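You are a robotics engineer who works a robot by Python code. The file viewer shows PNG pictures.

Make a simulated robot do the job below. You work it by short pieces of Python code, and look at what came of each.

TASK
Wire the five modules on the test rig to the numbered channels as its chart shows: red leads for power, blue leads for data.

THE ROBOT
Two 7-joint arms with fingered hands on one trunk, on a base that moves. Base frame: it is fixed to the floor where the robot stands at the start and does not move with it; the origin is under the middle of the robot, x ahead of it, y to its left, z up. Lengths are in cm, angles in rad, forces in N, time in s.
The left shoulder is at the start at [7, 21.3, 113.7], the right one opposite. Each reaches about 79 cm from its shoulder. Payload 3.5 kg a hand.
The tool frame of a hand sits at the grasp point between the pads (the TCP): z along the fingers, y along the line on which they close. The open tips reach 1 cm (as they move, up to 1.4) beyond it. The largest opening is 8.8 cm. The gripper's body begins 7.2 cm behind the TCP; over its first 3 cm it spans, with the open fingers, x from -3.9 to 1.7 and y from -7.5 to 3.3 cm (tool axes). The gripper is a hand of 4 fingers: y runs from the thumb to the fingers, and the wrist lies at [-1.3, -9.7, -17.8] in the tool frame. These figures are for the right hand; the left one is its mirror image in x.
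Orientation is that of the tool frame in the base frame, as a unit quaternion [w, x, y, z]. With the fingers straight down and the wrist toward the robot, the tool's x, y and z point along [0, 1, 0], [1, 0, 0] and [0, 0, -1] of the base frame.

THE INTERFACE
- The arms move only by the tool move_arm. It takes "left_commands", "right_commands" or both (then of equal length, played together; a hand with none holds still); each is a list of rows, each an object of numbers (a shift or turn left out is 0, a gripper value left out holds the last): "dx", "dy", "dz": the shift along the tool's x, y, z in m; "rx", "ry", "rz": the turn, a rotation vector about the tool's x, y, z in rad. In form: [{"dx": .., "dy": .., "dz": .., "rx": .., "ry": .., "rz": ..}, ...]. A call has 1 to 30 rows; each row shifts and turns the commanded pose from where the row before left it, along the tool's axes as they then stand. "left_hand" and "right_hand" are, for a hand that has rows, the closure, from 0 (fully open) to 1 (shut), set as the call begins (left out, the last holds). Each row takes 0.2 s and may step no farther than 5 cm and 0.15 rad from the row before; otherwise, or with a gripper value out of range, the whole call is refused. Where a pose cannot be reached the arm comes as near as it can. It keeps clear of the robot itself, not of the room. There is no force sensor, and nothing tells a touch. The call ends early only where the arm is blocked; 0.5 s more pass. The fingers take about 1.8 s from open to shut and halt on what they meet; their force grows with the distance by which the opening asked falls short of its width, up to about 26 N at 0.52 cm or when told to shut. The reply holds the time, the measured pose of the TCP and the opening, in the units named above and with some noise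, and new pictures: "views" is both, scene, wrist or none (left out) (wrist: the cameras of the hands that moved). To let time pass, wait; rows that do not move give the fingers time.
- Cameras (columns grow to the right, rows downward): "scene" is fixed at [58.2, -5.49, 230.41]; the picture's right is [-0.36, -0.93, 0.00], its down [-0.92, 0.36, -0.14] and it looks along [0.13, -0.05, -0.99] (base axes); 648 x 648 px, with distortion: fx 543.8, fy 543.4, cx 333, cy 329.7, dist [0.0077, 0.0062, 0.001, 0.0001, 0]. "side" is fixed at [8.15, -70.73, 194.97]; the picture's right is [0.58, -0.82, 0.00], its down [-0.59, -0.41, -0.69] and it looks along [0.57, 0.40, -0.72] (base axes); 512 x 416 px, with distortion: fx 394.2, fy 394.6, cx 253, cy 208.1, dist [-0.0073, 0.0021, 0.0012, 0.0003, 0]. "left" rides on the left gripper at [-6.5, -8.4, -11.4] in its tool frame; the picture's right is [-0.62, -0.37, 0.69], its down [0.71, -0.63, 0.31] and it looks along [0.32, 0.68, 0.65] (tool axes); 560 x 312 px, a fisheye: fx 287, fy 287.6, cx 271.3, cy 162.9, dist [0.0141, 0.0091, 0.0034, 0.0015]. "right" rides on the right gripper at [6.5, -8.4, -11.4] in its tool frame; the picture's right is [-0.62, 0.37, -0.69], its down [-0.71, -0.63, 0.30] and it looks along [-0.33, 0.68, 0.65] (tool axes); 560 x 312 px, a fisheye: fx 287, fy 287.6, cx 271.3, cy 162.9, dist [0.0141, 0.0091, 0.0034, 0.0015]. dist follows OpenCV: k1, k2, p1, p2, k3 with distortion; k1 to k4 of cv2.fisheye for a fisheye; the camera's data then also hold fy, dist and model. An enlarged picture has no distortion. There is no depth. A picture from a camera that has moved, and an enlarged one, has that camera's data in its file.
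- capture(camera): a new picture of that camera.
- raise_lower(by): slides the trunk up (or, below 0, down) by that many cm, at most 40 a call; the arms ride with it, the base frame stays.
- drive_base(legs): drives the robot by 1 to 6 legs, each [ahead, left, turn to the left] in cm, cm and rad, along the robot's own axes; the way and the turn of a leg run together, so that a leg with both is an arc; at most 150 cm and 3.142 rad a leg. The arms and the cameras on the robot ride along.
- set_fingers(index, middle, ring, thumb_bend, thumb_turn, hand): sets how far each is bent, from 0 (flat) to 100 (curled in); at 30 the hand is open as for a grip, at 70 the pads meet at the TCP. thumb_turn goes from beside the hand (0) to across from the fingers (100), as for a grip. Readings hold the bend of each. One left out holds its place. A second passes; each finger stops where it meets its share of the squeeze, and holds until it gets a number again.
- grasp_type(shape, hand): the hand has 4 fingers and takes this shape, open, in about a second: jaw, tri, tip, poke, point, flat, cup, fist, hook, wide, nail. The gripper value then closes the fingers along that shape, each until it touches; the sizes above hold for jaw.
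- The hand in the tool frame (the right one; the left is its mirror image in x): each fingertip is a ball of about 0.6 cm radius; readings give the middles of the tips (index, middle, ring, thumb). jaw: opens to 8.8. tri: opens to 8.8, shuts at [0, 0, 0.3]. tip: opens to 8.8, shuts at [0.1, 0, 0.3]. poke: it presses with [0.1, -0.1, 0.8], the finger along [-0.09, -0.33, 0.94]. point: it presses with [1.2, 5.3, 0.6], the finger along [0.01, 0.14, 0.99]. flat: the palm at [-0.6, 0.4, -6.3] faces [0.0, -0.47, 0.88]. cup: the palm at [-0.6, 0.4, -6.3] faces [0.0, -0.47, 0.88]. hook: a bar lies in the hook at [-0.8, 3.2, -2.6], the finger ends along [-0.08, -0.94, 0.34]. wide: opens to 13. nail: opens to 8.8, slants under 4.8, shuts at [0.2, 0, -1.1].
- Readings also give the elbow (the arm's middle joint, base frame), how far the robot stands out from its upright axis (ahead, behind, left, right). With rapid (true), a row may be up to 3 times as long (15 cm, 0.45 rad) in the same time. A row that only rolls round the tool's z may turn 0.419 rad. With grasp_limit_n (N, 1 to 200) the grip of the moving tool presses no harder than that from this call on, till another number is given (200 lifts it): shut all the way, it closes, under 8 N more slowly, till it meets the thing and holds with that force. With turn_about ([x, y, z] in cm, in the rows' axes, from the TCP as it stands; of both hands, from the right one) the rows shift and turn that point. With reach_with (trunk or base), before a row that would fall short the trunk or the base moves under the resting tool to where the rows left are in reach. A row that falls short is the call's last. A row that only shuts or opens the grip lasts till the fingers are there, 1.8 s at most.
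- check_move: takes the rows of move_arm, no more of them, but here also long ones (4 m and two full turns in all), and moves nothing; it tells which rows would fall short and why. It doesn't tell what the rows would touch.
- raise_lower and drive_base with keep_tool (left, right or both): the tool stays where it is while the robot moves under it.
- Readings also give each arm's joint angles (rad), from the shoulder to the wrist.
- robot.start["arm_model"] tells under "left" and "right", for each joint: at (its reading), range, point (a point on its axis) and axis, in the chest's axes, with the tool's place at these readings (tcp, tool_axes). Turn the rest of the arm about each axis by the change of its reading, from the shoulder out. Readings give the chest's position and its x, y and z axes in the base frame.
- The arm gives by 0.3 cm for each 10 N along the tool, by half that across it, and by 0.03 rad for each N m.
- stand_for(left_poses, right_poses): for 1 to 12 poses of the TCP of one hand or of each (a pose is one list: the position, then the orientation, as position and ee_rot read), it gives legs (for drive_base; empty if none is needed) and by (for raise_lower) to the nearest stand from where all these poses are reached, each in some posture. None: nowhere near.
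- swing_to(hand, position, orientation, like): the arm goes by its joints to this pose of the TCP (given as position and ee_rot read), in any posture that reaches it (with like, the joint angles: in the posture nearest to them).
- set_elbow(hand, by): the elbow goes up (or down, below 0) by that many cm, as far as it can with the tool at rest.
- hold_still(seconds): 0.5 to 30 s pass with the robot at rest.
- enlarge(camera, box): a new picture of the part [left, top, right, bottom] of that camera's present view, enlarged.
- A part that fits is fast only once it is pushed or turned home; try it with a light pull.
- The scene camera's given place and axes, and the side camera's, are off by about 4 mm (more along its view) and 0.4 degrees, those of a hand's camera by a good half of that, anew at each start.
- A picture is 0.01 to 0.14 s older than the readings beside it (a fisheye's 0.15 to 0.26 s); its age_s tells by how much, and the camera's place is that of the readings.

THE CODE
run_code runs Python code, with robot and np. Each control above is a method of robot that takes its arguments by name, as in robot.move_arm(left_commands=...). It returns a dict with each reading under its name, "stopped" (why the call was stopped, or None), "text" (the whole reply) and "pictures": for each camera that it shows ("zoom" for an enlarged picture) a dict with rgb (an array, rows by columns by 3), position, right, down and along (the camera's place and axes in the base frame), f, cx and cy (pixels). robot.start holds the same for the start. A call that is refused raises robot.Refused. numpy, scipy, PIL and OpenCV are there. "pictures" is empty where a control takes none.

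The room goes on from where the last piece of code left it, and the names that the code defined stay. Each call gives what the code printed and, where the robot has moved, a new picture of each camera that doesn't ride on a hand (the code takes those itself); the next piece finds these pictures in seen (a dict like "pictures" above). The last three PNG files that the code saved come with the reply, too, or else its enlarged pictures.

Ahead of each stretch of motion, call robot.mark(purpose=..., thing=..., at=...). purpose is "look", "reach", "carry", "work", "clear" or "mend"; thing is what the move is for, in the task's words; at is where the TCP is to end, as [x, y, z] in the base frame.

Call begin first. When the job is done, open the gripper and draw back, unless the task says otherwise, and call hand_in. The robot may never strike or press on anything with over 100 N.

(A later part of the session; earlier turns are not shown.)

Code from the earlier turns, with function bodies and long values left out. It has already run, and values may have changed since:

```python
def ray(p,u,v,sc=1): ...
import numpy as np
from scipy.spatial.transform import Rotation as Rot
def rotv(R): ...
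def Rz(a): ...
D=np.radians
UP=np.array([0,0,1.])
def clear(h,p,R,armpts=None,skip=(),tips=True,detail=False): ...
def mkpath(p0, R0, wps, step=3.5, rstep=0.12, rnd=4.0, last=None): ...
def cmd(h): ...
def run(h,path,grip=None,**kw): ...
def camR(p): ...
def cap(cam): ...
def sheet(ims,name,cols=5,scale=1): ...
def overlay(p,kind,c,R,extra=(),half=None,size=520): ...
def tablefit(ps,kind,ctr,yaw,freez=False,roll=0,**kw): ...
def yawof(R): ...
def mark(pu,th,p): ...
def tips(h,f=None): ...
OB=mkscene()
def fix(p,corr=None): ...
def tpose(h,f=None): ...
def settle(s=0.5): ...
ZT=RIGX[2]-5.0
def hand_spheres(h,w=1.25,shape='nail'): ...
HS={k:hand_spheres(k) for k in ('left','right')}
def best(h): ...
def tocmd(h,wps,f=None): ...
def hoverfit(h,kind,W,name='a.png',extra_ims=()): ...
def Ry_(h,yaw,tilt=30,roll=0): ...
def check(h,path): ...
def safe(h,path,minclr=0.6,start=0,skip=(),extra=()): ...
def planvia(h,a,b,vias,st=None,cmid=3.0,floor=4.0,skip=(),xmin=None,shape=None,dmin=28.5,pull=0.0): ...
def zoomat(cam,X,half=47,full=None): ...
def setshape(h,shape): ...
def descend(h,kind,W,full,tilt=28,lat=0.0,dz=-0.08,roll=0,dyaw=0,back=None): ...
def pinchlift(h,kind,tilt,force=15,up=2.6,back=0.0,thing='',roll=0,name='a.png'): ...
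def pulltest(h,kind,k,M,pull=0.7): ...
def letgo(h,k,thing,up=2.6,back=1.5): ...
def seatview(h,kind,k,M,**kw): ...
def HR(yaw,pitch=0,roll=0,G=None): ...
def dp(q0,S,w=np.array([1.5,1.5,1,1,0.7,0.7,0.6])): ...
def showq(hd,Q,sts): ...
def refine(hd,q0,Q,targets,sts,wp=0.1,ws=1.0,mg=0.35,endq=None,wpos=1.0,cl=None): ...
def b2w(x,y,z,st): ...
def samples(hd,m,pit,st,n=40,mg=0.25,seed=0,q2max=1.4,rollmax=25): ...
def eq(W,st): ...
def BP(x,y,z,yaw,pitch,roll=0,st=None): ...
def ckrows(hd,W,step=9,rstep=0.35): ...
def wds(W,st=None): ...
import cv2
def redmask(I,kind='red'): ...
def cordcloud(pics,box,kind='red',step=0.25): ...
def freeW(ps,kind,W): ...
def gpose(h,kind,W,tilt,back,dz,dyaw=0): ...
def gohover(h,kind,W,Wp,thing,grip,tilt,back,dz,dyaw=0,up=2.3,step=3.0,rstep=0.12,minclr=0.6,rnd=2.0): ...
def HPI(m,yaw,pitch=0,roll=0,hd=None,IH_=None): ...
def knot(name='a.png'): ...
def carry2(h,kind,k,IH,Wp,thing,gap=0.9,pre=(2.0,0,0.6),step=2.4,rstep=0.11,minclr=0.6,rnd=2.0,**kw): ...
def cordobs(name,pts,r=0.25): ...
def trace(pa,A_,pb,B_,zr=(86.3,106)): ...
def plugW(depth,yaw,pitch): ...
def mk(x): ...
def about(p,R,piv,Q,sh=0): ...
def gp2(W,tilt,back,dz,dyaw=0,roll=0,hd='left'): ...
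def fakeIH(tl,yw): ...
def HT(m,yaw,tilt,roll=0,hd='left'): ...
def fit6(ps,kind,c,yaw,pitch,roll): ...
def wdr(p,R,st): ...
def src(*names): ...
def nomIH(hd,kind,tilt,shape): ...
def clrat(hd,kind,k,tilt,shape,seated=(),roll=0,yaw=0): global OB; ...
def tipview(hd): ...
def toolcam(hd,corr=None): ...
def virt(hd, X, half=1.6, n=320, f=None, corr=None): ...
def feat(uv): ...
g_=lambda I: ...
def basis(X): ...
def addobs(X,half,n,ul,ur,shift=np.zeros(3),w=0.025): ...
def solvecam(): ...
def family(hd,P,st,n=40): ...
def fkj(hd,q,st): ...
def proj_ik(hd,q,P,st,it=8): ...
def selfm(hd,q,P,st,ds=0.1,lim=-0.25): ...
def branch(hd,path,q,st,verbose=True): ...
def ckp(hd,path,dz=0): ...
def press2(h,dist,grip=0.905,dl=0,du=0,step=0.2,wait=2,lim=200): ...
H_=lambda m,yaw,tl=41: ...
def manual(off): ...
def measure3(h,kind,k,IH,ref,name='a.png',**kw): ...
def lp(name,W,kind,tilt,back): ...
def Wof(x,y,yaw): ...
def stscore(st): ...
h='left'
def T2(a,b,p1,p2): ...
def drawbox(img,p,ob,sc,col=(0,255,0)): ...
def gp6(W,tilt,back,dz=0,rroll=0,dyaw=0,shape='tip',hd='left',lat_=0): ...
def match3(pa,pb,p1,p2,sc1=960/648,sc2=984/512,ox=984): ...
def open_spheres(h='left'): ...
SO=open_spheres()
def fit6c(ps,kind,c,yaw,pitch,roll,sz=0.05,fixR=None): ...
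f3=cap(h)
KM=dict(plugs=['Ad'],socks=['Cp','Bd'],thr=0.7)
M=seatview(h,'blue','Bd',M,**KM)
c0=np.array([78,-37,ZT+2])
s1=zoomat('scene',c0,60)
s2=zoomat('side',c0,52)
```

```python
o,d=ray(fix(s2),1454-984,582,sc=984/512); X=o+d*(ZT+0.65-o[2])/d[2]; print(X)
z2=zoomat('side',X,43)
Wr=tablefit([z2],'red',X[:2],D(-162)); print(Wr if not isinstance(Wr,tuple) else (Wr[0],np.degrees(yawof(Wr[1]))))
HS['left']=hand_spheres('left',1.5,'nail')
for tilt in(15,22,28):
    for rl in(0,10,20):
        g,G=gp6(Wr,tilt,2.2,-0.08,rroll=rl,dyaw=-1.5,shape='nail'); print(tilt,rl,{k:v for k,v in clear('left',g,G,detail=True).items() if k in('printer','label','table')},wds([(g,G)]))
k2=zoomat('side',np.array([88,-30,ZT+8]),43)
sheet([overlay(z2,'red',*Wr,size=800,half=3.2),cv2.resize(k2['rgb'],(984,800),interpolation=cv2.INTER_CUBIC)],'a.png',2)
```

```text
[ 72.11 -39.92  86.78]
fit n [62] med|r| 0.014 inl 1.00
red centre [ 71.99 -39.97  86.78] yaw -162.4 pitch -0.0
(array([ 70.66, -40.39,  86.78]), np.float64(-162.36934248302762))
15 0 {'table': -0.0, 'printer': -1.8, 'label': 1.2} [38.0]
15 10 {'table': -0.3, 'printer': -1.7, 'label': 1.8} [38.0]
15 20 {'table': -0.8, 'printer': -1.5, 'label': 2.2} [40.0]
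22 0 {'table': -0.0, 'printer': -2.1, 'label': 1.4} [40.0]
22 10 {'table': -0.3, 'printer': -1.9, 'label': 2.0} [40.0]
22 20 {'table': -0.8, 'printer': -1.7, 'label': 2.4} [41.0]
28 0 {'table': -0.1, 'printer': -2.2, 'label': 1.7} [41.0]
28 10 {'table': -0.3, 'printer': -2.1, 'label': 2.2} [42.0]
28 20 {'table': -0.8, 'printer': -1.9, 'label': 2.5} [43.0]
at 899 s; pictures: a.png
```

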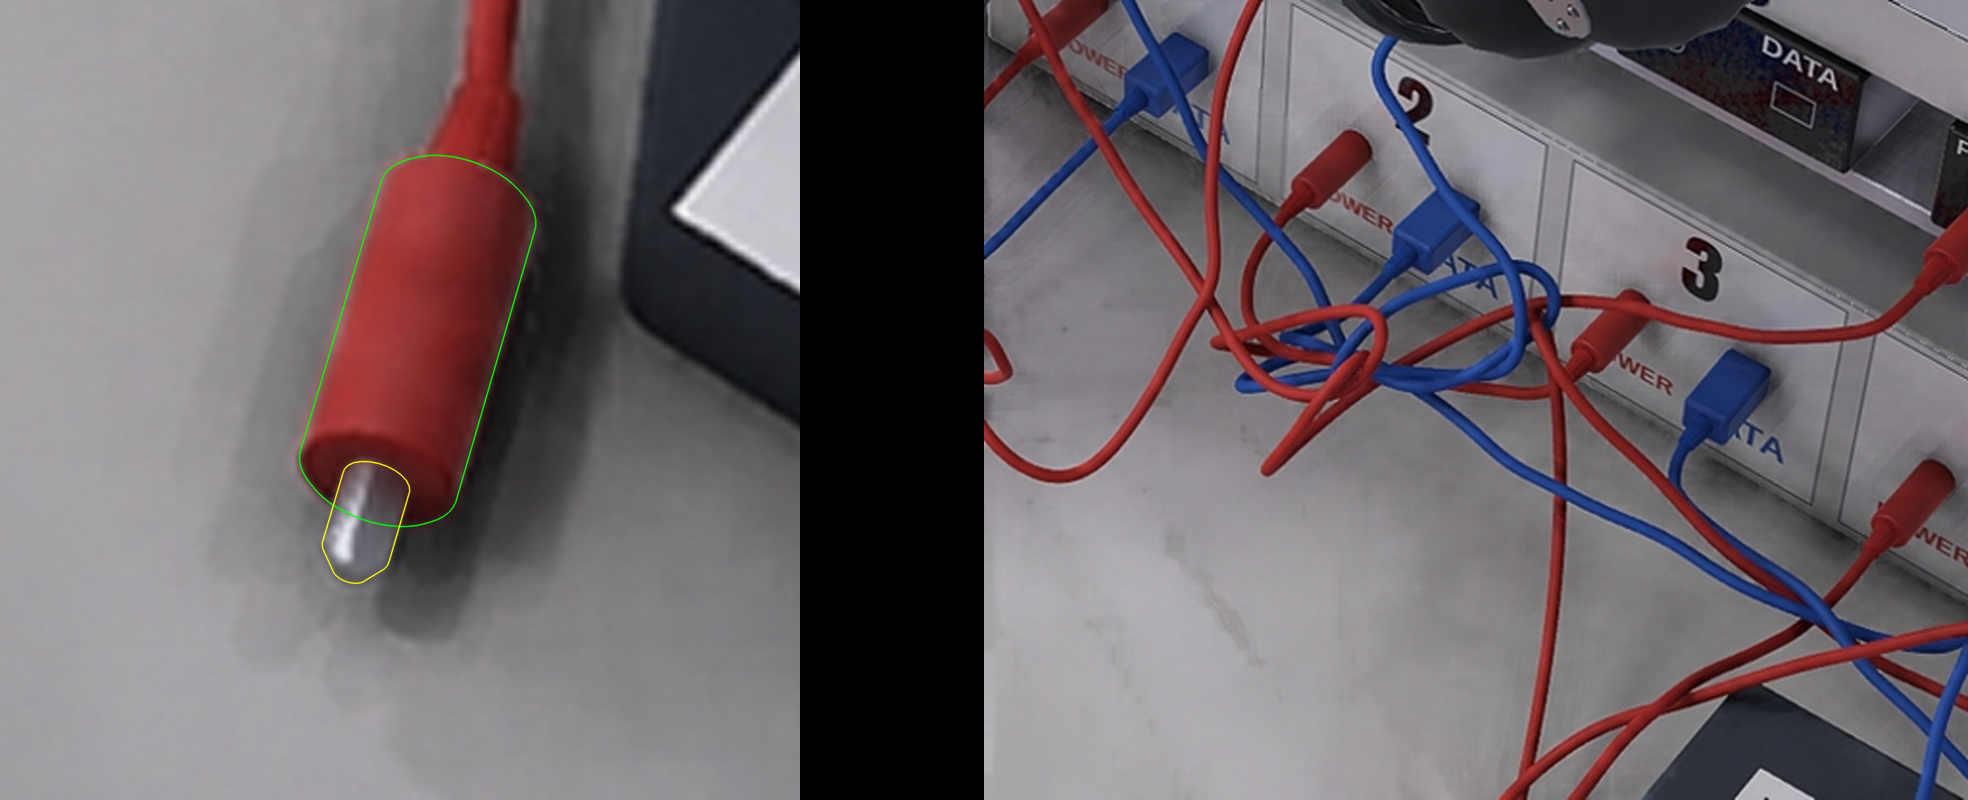

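```python
for kk in [x for x in OB if x.startswith(('cordR3c','cordR5l','cordR2_','cordR1'))]: OB.pop(kk)
cordobs('R2',[[91.5,-41.3,102.3],[89.5,-39.8,100.8],[88.3,-35,98.8],[88.3,-28.5,97.8],[85.5,-25,95]],0.5)
cordobs('B2',[[92.2,-23.6,102.4],[90.3,-23.8,101.3],[88,-27,98.3],[86,-27,96.3]],0.5)
cordobs('R1',[[87.6,-16.1,98.3],[83.9,-21,96.5],[82.5,-25.3,96],[85,-26.6,97.5],[86.1,-22,96]],0.5)
cordobs('R3',[[88,-28,97],[83,-34.5,91],[78,-37.8,87.5]],0.4)
cordobs('R5l',[[84.8,-39.9,91.7],[81.3,-39,90.8],[77.5,-38.2,89]],0.5)
Gs=HR(-172,0,2,G=Ry_('left',0,0)); it=np.array([71.8,-41.65,ZT+0.8]); g1=it-Gs@np.array([0.02,4.84,0.22]); print('TCP',g1)
HS['left']=SO; print(clear(h,g1,Gs,detail=True))
a=best(h); b=(g1+UP*2.6,Gs)
v0=(a[0]+np.array([-1.8,-1.0,0.8]),Rz(D(-12))@a[1])
vias=[HT([89.2,-28,105],-50,30,0),HT([85,-31,103],-95,28,0),HT([78,-33.5,98.5],-142,16,0),HT([72.6,-35.6,93],-168,4,0)]
Wp=planvia(h,v0,b,vias,shape='tip',cmid=3.5)
path=mkpath(*cmd(h),tocmd(h,[v0]+Wp+[b]),step=3.0,rstep=0.14,rnd=2.0); print(len(path),wds(path))
print([min(clear(h,*p_,detail=True).items(),key=lambda t:t[1]) for p_ in path])
try: safe(h,path,minclr=0.3,extra=tocmd(h,[(g1,Gs),(g1+np.array([1,3.8,0]),Gs)]))
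except Exception as e: print(e)
```

```text
TCP [ 71.11 -36.86  86.98]
{'table': -0.0, 'printer': 0.8, 'label': 2.2, 'cordR3_1': 3.8, 'cordR5l_1': 2.7}
plan: len 61 min clr-need -0.0 wrist dist 28.5..31.6
[array([ 89.78, -27.  , 104.49]), array([ 83.93, -31.38, 102.52]), array([ 77.59, -34.  ,  98.13]), array([ 72.23, -35.33,  92.47])]
24 [35.0, 33.0, 31.0, 31.0, 30.0, 30.0, 30.0, 29.0, 29.0, 29.0, 29.0, 29.0, 29.0, 29.0, 29.0, 29.0, 29.0, 29.0, 29.0, 30.0, 30.0, 30.0, 31.0, 31.0]
[('plugBp', 1.8), ('plugBp', 2.3), ('plugBp', 2.1), ('plugBd', 1.9), ('plugBd', 1.1), ('plugBd', 0.7), ('plugBd', 0.3), ('plugBd', 1.2), ('plugBd', 2.7), ('cordB2_0', 3.7), ('cordR2_2', 3.8), ('cordR2_2', 2.9), ('cordR2_2', 2.1), ('cordR2_2', 1.6), ('cordR2_1', 2.1), ('cordR2_1', 3.5), ('cordR2_1', 5.0), ('cordR5u_4', 4.9), ('printer', 3.5), ('printer', 1.9), ('printer', 0.5), ('printer', -0.4), ('printer', 0.3), ('printer', 0.7)]
left 24 rows; worst clr (0.09, 'printer', 21) min margin 0.20 max err 0.00 q [ 1.97  0.68 -0.35  2.2  -0.8   0.28 -1.75] elbow [ 76.84 -23.1  133.84]
every row is in reach
not run
at 899 s; pictures: scene, side
```

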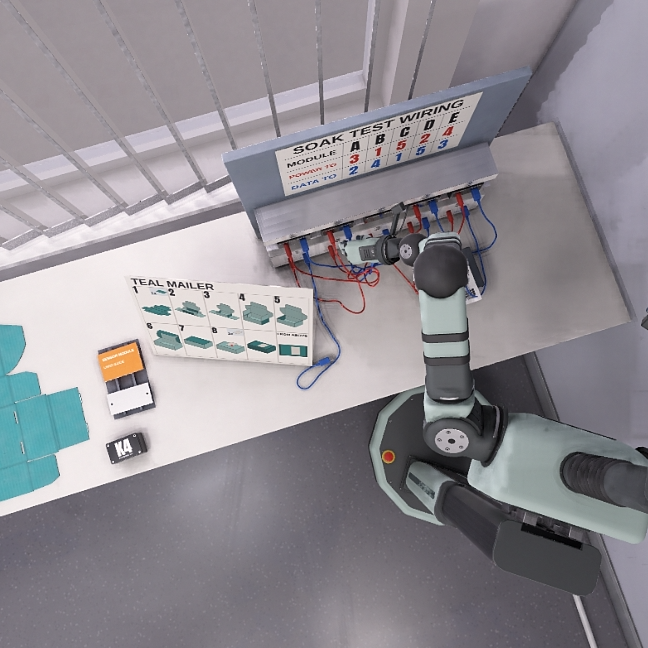

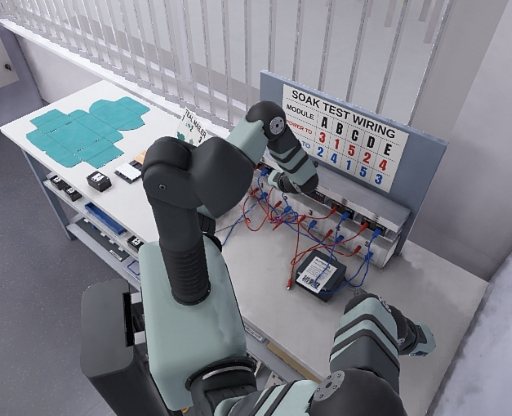

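```python
Gs=HR(-172,0,-1.5,G=Ry_('left',0,0)); g1=it-Gs@np.array([0.02,4.84,0.22]); print(clear(h,g1,Gs,detail=True))
Wq=[(v0[0]+UP*0.3,v0[1]),(Wp[0][0]+np.array([0,-0.7,1.6]),Wp[0][1]),(Wp[1][0]+np.array([0.6,0,1.2]),Wp[1][1]),(Wp[2][0]+np.array([-0.3,0.8,0]),Wp[2][1]),(np.array([71.3,-34.2,92.6]),Wp[3][1]),(g1+UP*2.6+np.array([-0.3,0.3,0]),Gs)]
path=mkpath(*cmd(h),tocmd(h,Wq),step=3.0,rstep=0.14,rnd=2.0); print(len(path),wds(path))
cl=[min(clear(h,*p_,detail=True).items(),key=lambda t:t[1]) for p_ in path]; print(cl)
safe(h,path,minclr=0.5,extra=tocmd(h,[(g1,Gs),(g1+np.array([1,3.8,0]),Gs)]))
if min(c[1] for c in cl)>0.7 and min(wds(path))>=27:
    mark('reach','loose red plug of the lead from 5 POWER',g1); run(h,path,grip=0.0); settle()
    setshape(h,'nail'); HS['left']=SO
    z1=zoomat('scene',Wr[0],54); z2=zoomat('side',Wr[0],43)
    Wr=tablefit([z2,z1],'red',(Wr[0]-Wr[1][:,0]*1.4)[:2],yawof(Wr[1]))
    W2,full=hoverfit(h,'red',Wr,extra_ims=[z1['rgb'],z2['rgb']]); print(tips(h,full))
```

```text
{'table': 0.2, 'printer': 0.8, 'label': 2.0, 'cordR3_1': 3.9, 'cordR5l_1': 2.7}
24 [35.0, 33.0, 31.0, 30.0, 30.0, 29.0, 29.0, 29.0, 29.0, 29.0, 29.0, 29.0, 29.0, 29.0, 29.0, 29.0, 29.0, 29.0, 29.0, 29.0, 29.0, 30.0, 30.0, 31.0]
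[('plugBp', 1.9), ('plugBp', 2.6), ('plugBp', 2.6), ('plugBd', 2.5), ('plugBd', 2.2), ('plugBd', 2.1), ('plugBd', 2.0), ('plugBd', 2.4), ('plugBd', 3.4), ('plugBd', 4.7), ('cordB2_0', 5.0), ('cordR2_2', 4.1), ('cordR2_2', 3.1), ('cordR2_2', 2.2), ('cordR2_1', 2.3), ('cordR2_1', 3.4), ('cordR2_1', 5.1), ('cordR5u_5', 5.5), ('printer', 4.1), ('printer', 2.6), ('printer', 1.5), ('printer', 0.9), ('printer', 0.8), ('printer', 1.0)]
left 24 rows; worst clr (0.94, 'printer', 22) min margin 0.19 max err 0.00 q [ 1.99  0.6  -0.37  2.23 -0.78  0.31 -1.68] elbow [ 76.6  -25.33 135.  ]
every row is in reach
left t=904.7 at [ 70.97 -36.33  89.94] err [0.04 0.29 0.21] rot err deg [-0.04 -0.1  -0.1 ] open 7.95
fit n [52] med|r| 0.011 inl 1.00
red centre [ 71.99 -39.97  86.78] yaw -163.1 pitch -0.0
fit n [64] med|r| 0.002 inl 0.95
camera shift [-0.39 -0.13  0.08] prior [-0.07  0.14  0.06] dyaw 1.1 tips in plug frame [array([-0.39,  1.32,  2.82]), array([-2.08, -8.35,  3.15])]
[array([ 71.44, -41.54,  89.6 ]), array([ 70.06, -31.82,  89.92])]
at 910 s; pictures: scene, side, a.png
```

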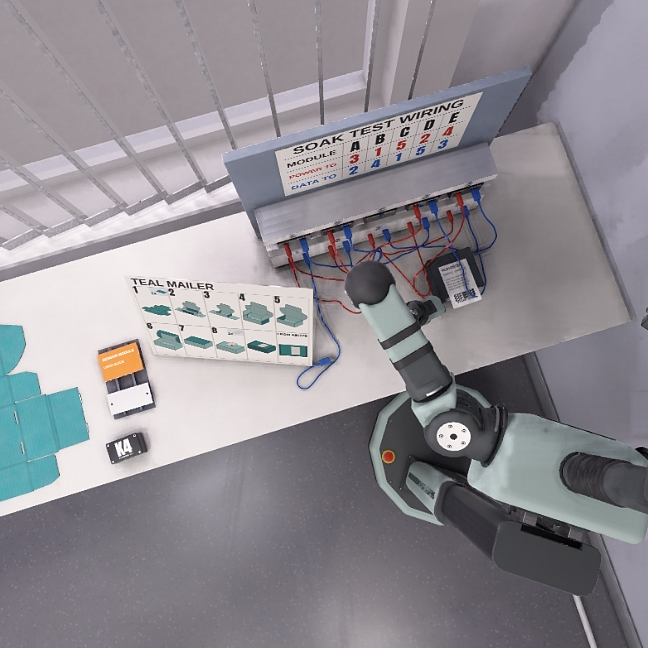

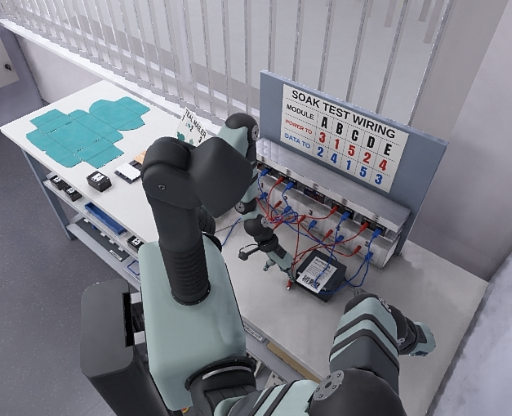

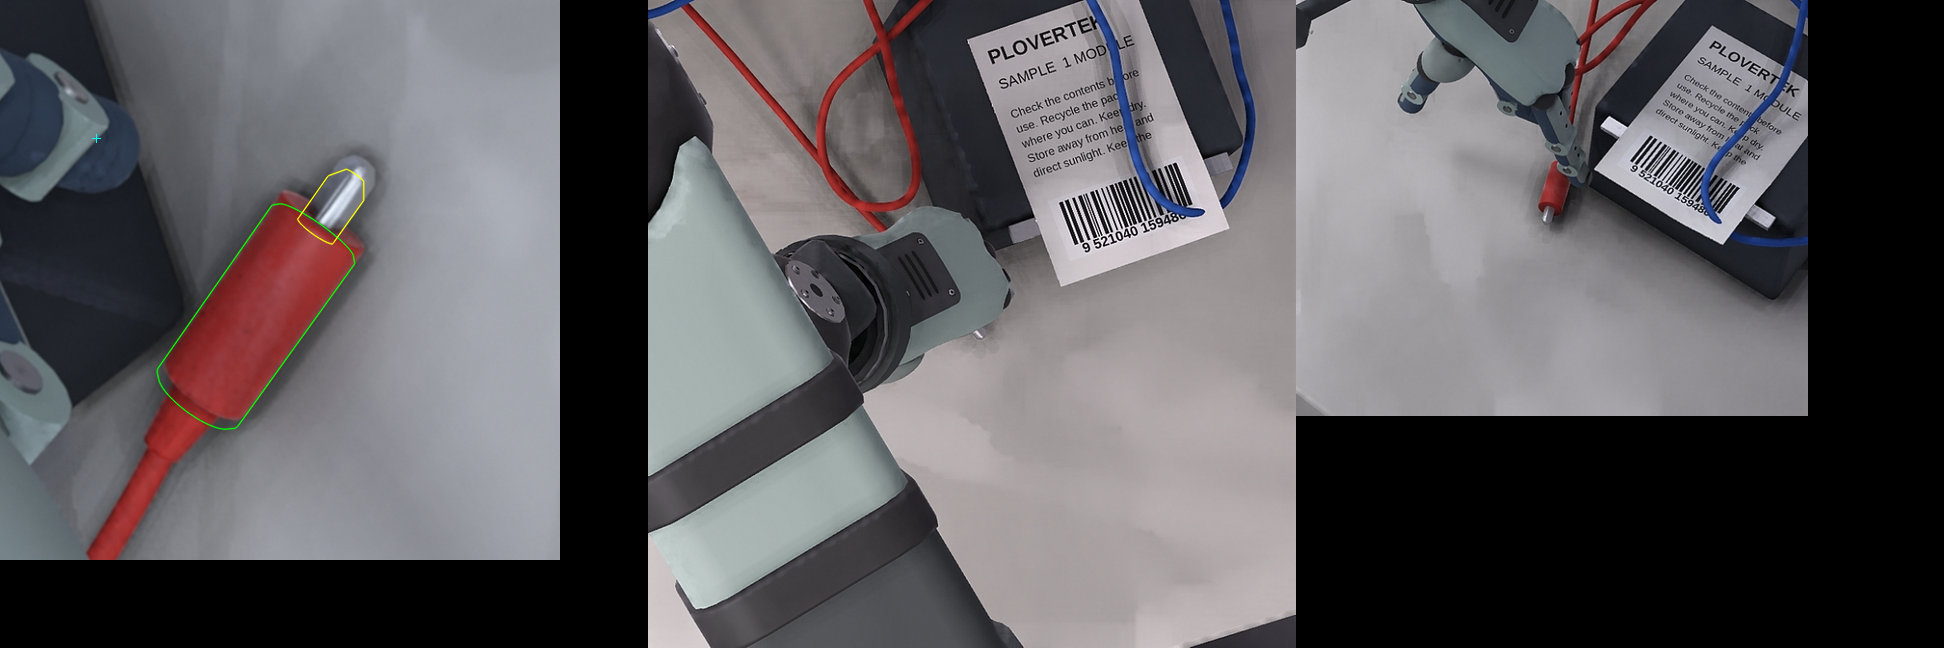

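```python
full=cap(h); pz=zoomat(h,Wr[0]-Wr[1][:,0]*1.2,58,full)
Ww=tablefit([pz],'red',np.array([72.2,-39.85]),D(-162)); 
d_=Wr[0]-Ww[0]; d_[2]=0; print('world - wrist',d_)
full['dx']=np.r_[camR(full).T@d_,0,0,0]; pz['dx']=full['dx']; W2=(Ww[0]+d_,Ww[1]); ti=tips(h,full); print(ti,[W2[1].T@(t-W2[0]) for t in ti])
I=cv2.resize(pz['rgb'],None,fx=1.6,fy=1.6,interpolation=cv2.INTER_CUBIC); drawbox(I,pz,OB['printer'],1.6)
sheet([overlay(pz,'red',*W2,size=700,half=3.6,extra=ti),I],'a.png',2)
```

```text
fit n [63] med|r| 0.012 inl 0.94
red centre [ 72.35 -39.78  86.78] yaw -161.9 pitch 0.0
world - wrist [-0.37 -0.17  0.  ]
[array([ 71.46, -41.57,  89.52]), array([ 70.08, -31.85,  89.84])] [array([-0.39,  1.38,  2.74]), array([-2.1 , -8.28,  3.07])]
at 912 s; pictures: a.png
```

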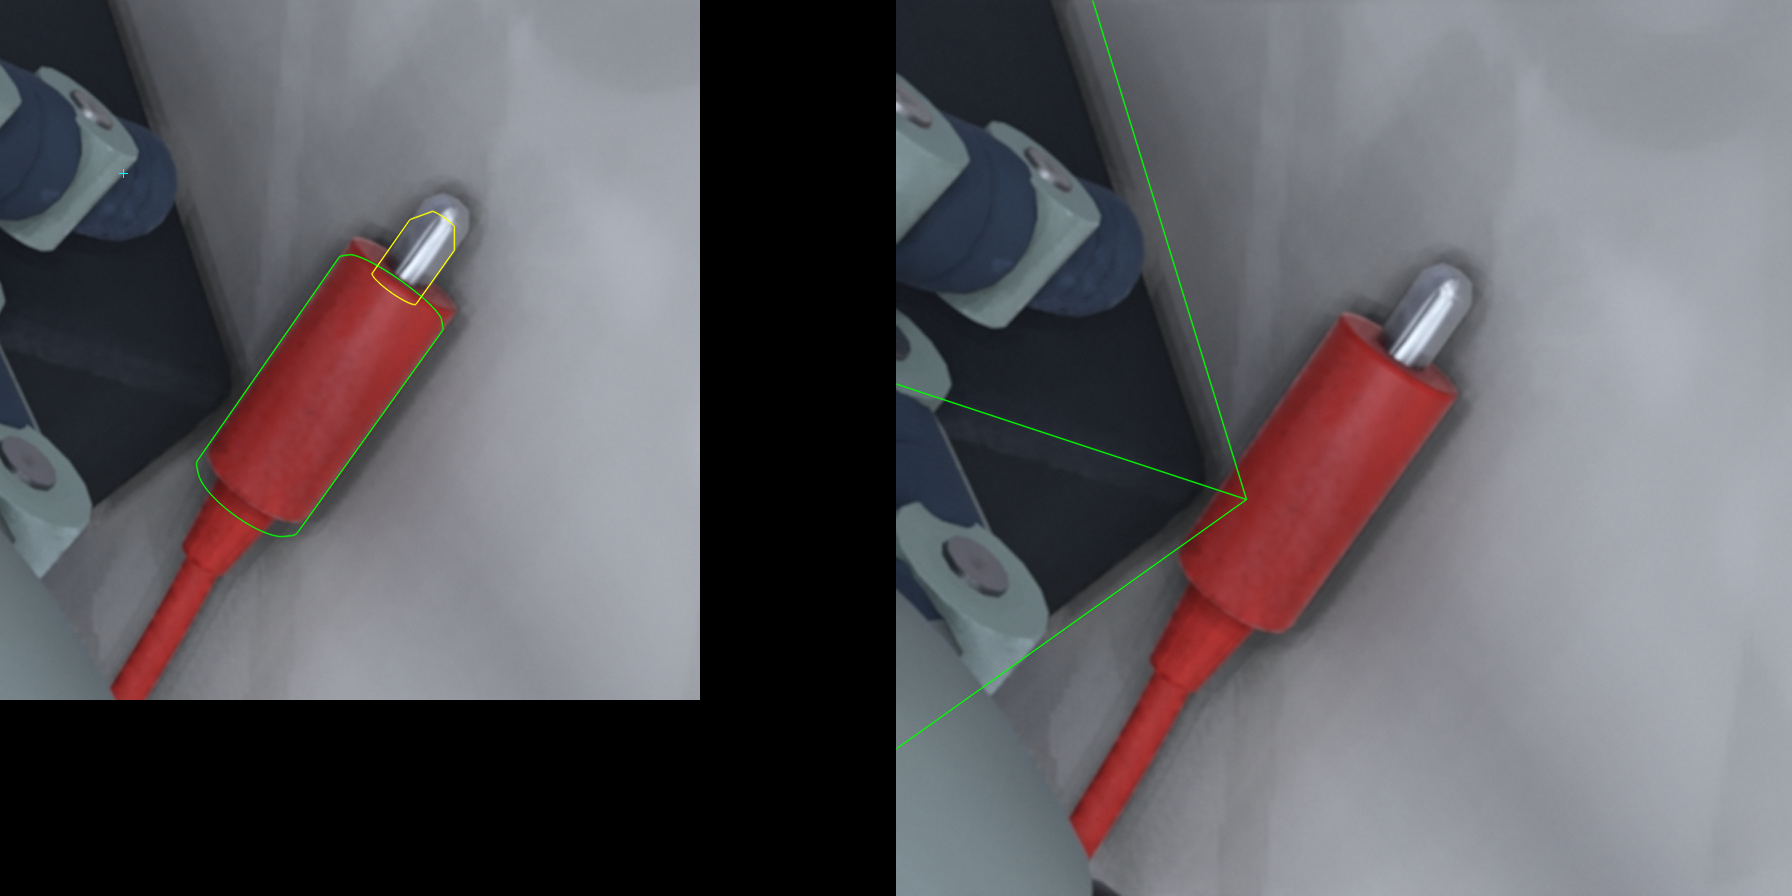

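```python
d2=d_+Ww[1][:,0]*(-0.2); full['dx']=np.r_[camR(full).T@d2,0,0,0]; ti=tips(h,full); pt,Rt=tpose(h,full); io=Rt.T@(ti[0]-pt); print(ti[0],io)
P=[np.array(x) for x in ([72.2,-41.6,ZT+2.0],[72.2,-41.6,ZT+0.82],[72.2,-40.4,ZT+0.82],[72.35,-37.35,ZT+0.82])]
wps=tocmd(h,[(x-Gs@io,Gs) for x in P],full)
path=mkpath(*cmd(h),wps[:1],step=1.0)+mkpath(*wps[0],wps[1:2],step=0.6)+mkpath(*wps[1],wps[2:],step=0.6,rnd=0.5)
t=check(h,path); print(t,len(path))
if 'every row' in t:
    mark('work','slide the red plug out from the printer with the fingertip',P[-1]-Gs@io); run(h,path); settle()
    f2=cap(h); f2['dx']=full['dx']; ti=tips(h,f2); print(ti)
    m_=np.array([72,-36,ZT+0.65]); pz=zoomat(h,m_,70,f2); pz['dx']=f2['dx']; z1=zoomat('scene',m_,54); z2=zoomat('side',m_,43)
    sheet([pz['rgb'],z1['rgb'],z2['rgb']],'a.png',3)
```

```text
[ 71.65 -41.51  89.52] [0.   4.82 0.19]
every row is in reach 13
left t=917.2 at [ 71.69 -32.36  87.41] err [0.05 0.1  0.23] rot err deg [ 0.13  0.12 -0.08] open 7.99
[array([ 72.11, -37.39,  87.03]), array([ 70.74, -27.68,  87.43])]
at 921 s; pictures: scene, side, a.png
```

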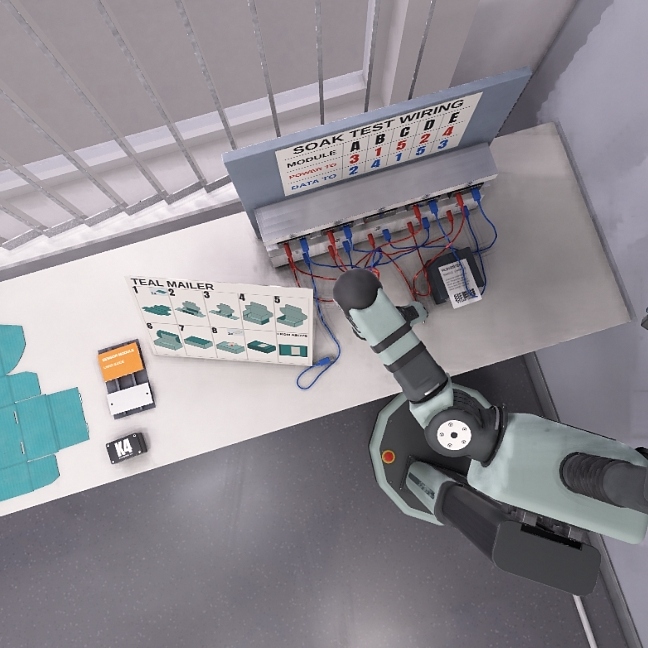

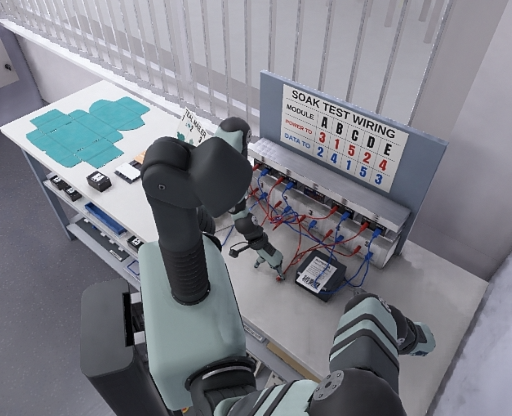

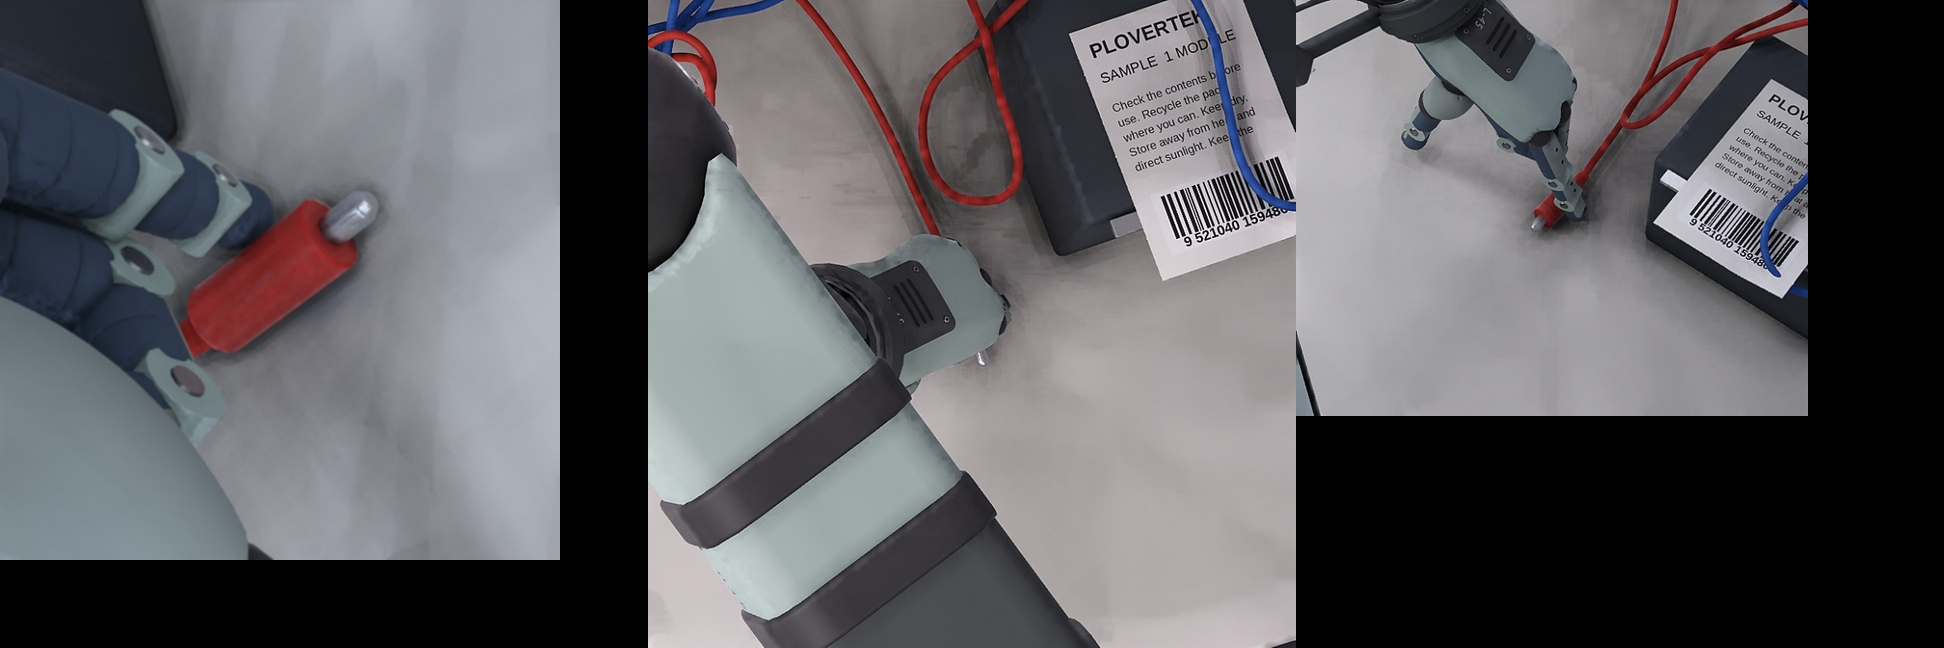

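```python
Wr=tablefit([pz],'red',np.array([71.9,-36.1]),D(-181))
HS['left']=hand_spheres('left',1.55,'nail')
g,G=gpose(h,'red',Wr,24,2.2,-0.08,-1.5); print({k:v for k,v in clear('left',g,G,detail=True).items() if v<2.5})
pt,Rt=tpose(h,f2); Rm=Rt@Rot.from_rotvec(0.3*rotv(Rt.T@G)).as_matrix()
path=mkpath(*cmd(h),tocmd(h,[(pt+np.array([0,-1.0,1.6]),Rt),(pt*0.4+0.6*g+UP*2.6,Rm),(g+UP*2.2,G)],f2),step=1.9,rstep=0.1,rnd=0.6); print(len(path)); safe(h,path,minclr=0.3,extra=tocmd(h,[(g,G)],f2))
mark('reach','loose red plug of the lead from 5 POWER',g); run(h,path,grip=0.78,grasp_limit_n=5); settle(); 
f3=cap(h); f3['dx']=f2['dx']; print(tips(h,f3)); pz=zoomat(h,Wr[0]-Wr[1][:,0]*1.2,58,f3); pz['dx']=f3['dx']; z1=zoomat('scene',m_,54); z2=zoomat('side',m_,43)
sheet([overlay(p,'red',*Wr,size=600,half=3.6) for p in (pz,z1,z2)],'a.png',3)
```

```text
fit n [62] med|r| 0.008 inl 1.00
red centre [ 72.23 -36.13  86.78] yaw -185.2 pitch 0.0
{'table': -0.0, 'printer': 0.3, 'cordB2_2': 2.4, 'cordR1_1': 1.8, 'cordR1_2': 1.1, 'cordR1_3': 1.2, 'cordR3_0': 2.1, 'cordR3_1': 0.7, 'cordR5l_0': 2.2, 'cordR5l_1': -0.7}
8
left 8 rows; worst clr (0.17, 'cordR5l_1', 7) min margin 0.34 max err 0.00 q [ 1.85  0.72 -0.18  1.71 -0.65 -0.49 -1.41] elbow [ 77.28 -22.89 130.95]
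every row is in reach
Traceback (most recent call last):
  File "code438", line 5, in <module>
    path=mkpath(*cmd(h),tocmd(h,[(pt+np.array([0,-1.0,1.6]),Rt),(pt*0.4+0.6*g+UP*2.6,Rm),(g+UP*2.2,G)],f2),step=1.9,rstep=0.1,rnd=0.6); print(len(path)); safe(h,path,minclr=0.3,extra=tocmd(h,[(g,G)],f2))
                                                                                                                                                          ~~~~^^^^^^^^^^^^^^^^^^^^^^^^^^^^^^^^^^^^^^^^^^^^^
  File "code59", line 7, in safe
    if 'every row' not in t or worst[0]<minclr: raise RuntimeError('not run')
                                                ^^^^^^^^^^^^^^^^^^^^^^^^^^^^^
RuntimeError: not run
at 923 s; pictures: scene, side
```

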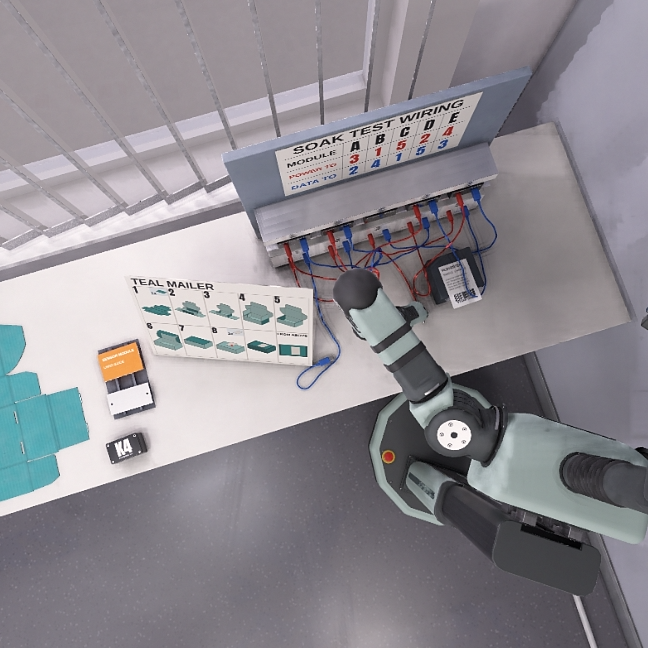

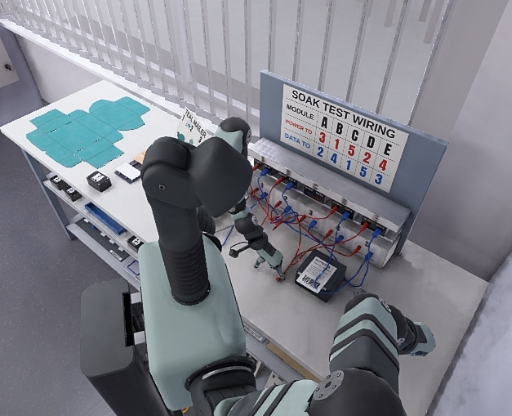

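```python
g,G=gpose(h,'red',Wr,22,2.2,-0.08,-1.5); Rm=Rt@Rot.from_rotvec(0.3*rotv(Rt.T@G)).as_matrix()
path=mkpath(*cmd(h),tocmd(h,[(pt+np.array([0,-0.8,1.7]),Rt),(pt*0.45+0.55*g+UP*2.6,Rm),(g+UP*2.2,G)],f2),step=1.9,rstep=0.1,rnd=0.6); print(len(path)); safe(h,path,minclr=0.0,extra=tocmd(h,[(g,G)],f2))
mark('reach','loose red plug of the lead from 5 POWER',g); run(h,path,grip=0.78,grasp_limit_n=15); settle(); 
f3=cap(h); f3['dx']=f2['dx']; print(tips(h,f3)); pz=zoomat(h,Wr[0]-Wr[1][:,0]*1.2,58,f3); pz['dx']=f3['dx']; z1=zoomat('scene',m_,54); z2=zoomat('side',m_,43)
sheet([overlay(p,'red',*Wr,size=600,half=3.6) for p in (pz,z1,z2)],'a.png',3)
```

```text
7
left 7 rows; worst clr (0.23, 'cordR5l_1', 6) min margin 0.33 max err 0.00 q [ 1.87  0.71 -0.19  1.74 -0.64 -0.45 -1.44] elbow [ 77.24 -22.96 131.34]
every row is in reach
left t=926.9 at [ 72.98 -35.81  87.82] err [0.03 0.2  0.23] rot err deg [-0.06 -0.18  0.13] open 2.36
[array([ 72.76, -37.61,  88.82]), array([ 73.28, -34.54,  89.09])]
at 927 s; pictures: scene, side, a.png
```

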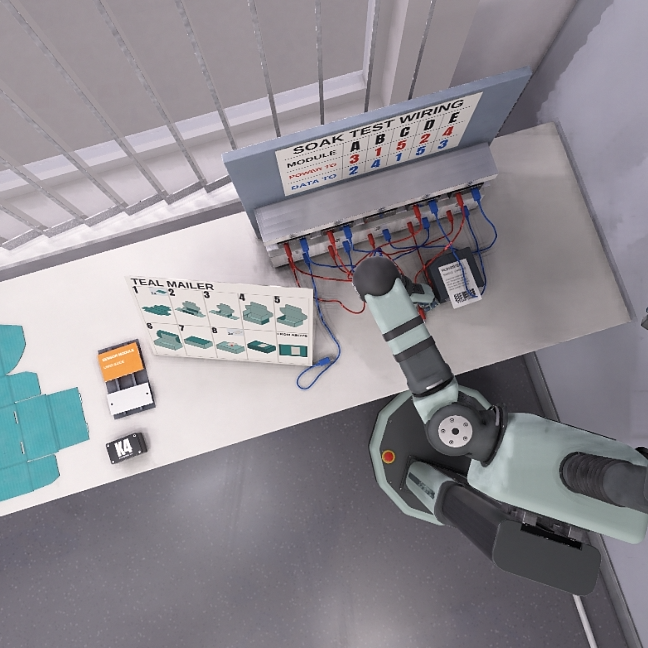

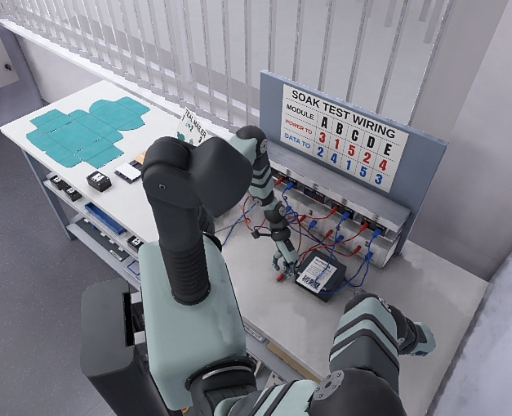

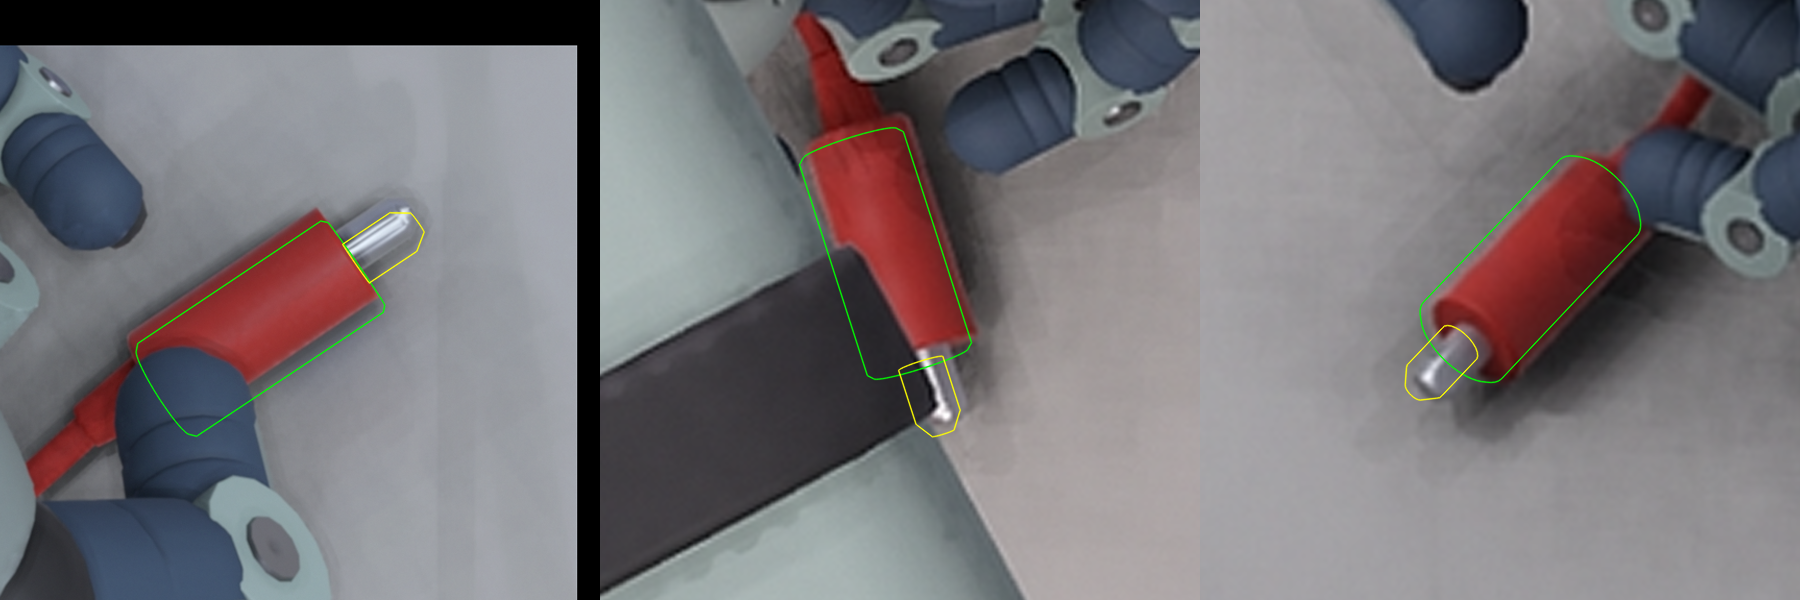

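```python
Wr=tablefit([z2,z1],'red',np.array([72.35,-36.25]),D(-185))
W2,full=hoverfit(h,'red',Wr)
g,G=gpose(h,'red',W2,22,2.15,-0.09,-1.5); print({k:v for k,v in clear('left',g,G,detail=True).items() if v<1.5})
```

```text
fit n [61, 49] med|r| 0.013 inl 0.97
red centre [ 72.34 -36.24  86.78] yaw -185.9 pitch 0.0
fit n [62] med|r| 0.002 inl 1.00
camera shift [-0.06 -0.03 -0.02] prior [0.04 0.09 0.  ] dyaw 0.9 tips in plug frame [array([-2.05,  1.28,  1.95]), array([-2.31, -1.82,  2.22])]
{'table': -0.0, 'printer': 0.2, 'cordR1_2': 1.4, 'cordR3_1': 0.8, 'cordR5l_1': -0.6}
at 927 s; pictures: a.png
```

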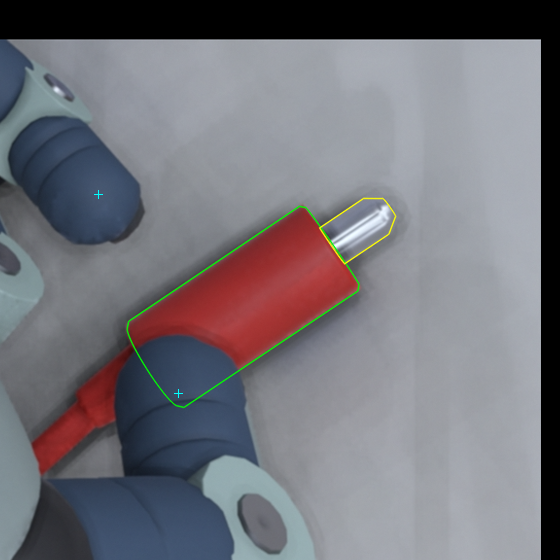

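```python
mark('reach','loose red plug of the lead from 5 POWER',g)
g,G=descend(h,'red',W2,full,tilt=22,lat=-0.06,dz=-0.1,dyaw=-1.5,back=2.15); settle()
f4=cap(h); f4['dx']=full['dx']; pz=zoomat(h,W2[0]-W2[1][:,0]*1.2,58,f4); pz['dx']=f4['dx']
Ww=tablefit([pz],'red',(W2[0]-W2[1][:,0]*1.4)[:2],yawof(W2[1]),freez=True); ti=tips(h,f4); print([Ww[1].T@(t-Ww[0]) for t in ti],[t[2]-ZT for t in ti])
sheet([overlay(pz,'red',*Ww,size=600,half=3.6,extra=ti),overlay(zoomat('side',m_,43),'red',*W2,size=600,half=5)],'a.png',2)
```

```text
clr {'table': 0.2, 'printer': 0.3, 'label': 3.9, 'cordR5u_4': 5.6, 'cordR5u_5': 4.2, 'cordR5u_6': 4.0, 'cordR5u_7': 4.3, 'cordR4_2': 4.2, 'cordR4_3': 4.0, 'cordR4_4': 4.2, 'cordR4_5': 5.2, 'cordR2_2': 3.9, 'cordR2_3': 3.6, 'cordB2_0': 5.9, 'cordB2_1': 3.3, 'cordB2_2': 2.9, 'cordR1_0': 4.9, 'cordR1_1': 2.0, 'cordR1_2': 1.4, 'cordR1_3': 1.6, 'cordR3_0': 2.4, 'cordR3_1': 0.7, 'cordR5l_0': 2.3, 'cordR5l_1': -0.7}
left t=928.7 at [ 72.87 -35.92  85.57] err [-0.06  0.24  0.23] rot err deg [-0.14 -0.01  0.26] open 1.93
fit n [73] med|r| 0.004 inl 1.00
red centre [ 72.5  -36.32  86.43] yaw 176.0 pitch 1.6
[array([-2.06,  1.3 ,  0.03]), array([-2.31, -1.81,  0.1 ])] [np.float64(0.34687190332948603), np.float64(0.4265513494429456)]
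at 929 s; pictures: scene, side, a.png
```

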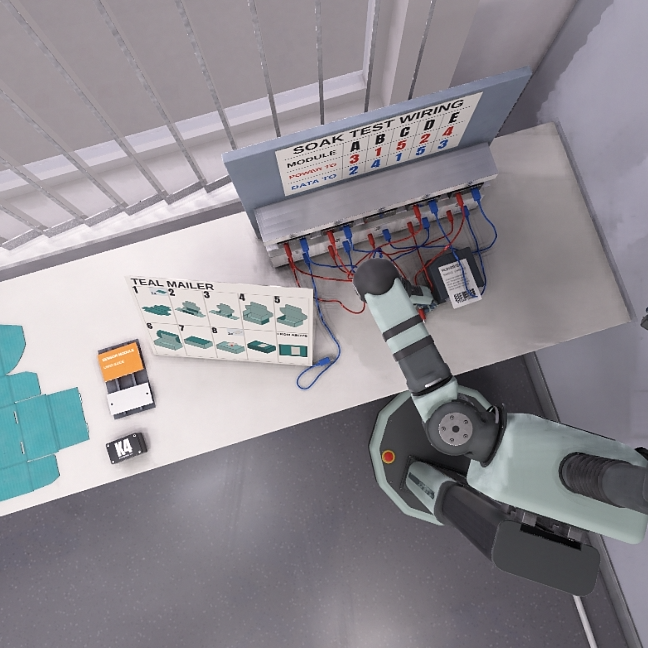

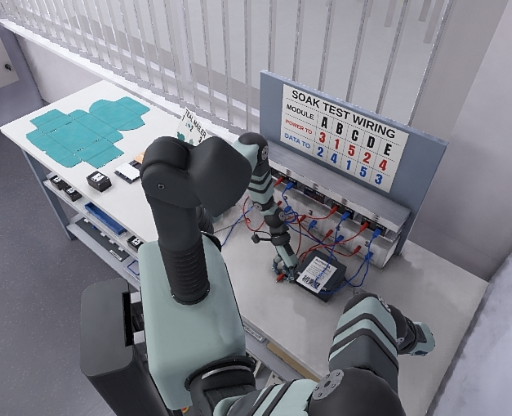

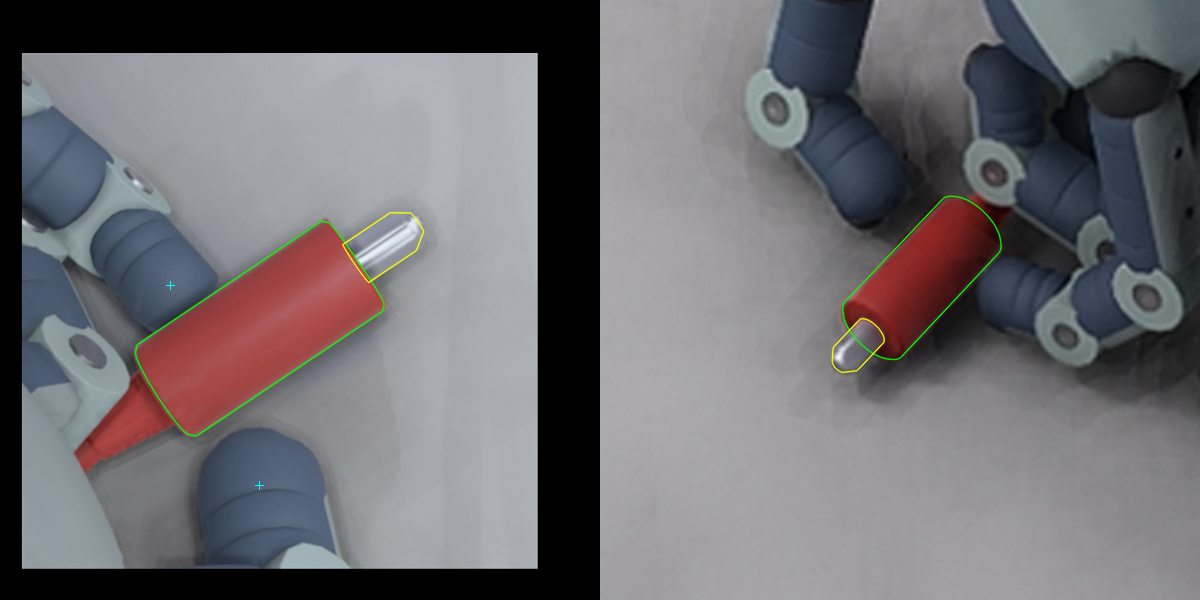

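```python
p0,R0=cmd(h); run(h,[(p0-UP*0.11+W2[1][:,1]*0.08,R0)])
IH=pinchlift(h,'red',22,force=15,up=2.2,thing='red plug for C POWER')
HS['left']=hand_spheres('left',1.25,'nail'); print(IH)
```

```text
left t=929.9 at [ 72.84 -35.91  85.52] err [-0.08  0.33  0.29] rot err deg [-0.63  0.01  0.13] open 1.97
open 1.06 tips [-0.32, 0.96, -1.08] [-0.17, -1.34, -1.26] None
left t=932.5 at [ 72.69 -36.2   87.69] err [-0.23  0.04  0.26] rot err deg [0.19 0.08 0.09] open 0.78
fit n [60] med|r| 0.002 inl 1.00
in hand: pinch at [-2.2   0.02 -0.11] tilt 22.4 yaw -0.6 roll -0.0 bias -0.010
(array([-2.24, -0.23, -0.4 ]), array([[-0.92, -0.01, -0.38],
       [-0.01,  1.  , -0.  ],
       [ 0.38,  0.  , -0.92]]))
at 933 s; pictures: scene, side, a.png
```

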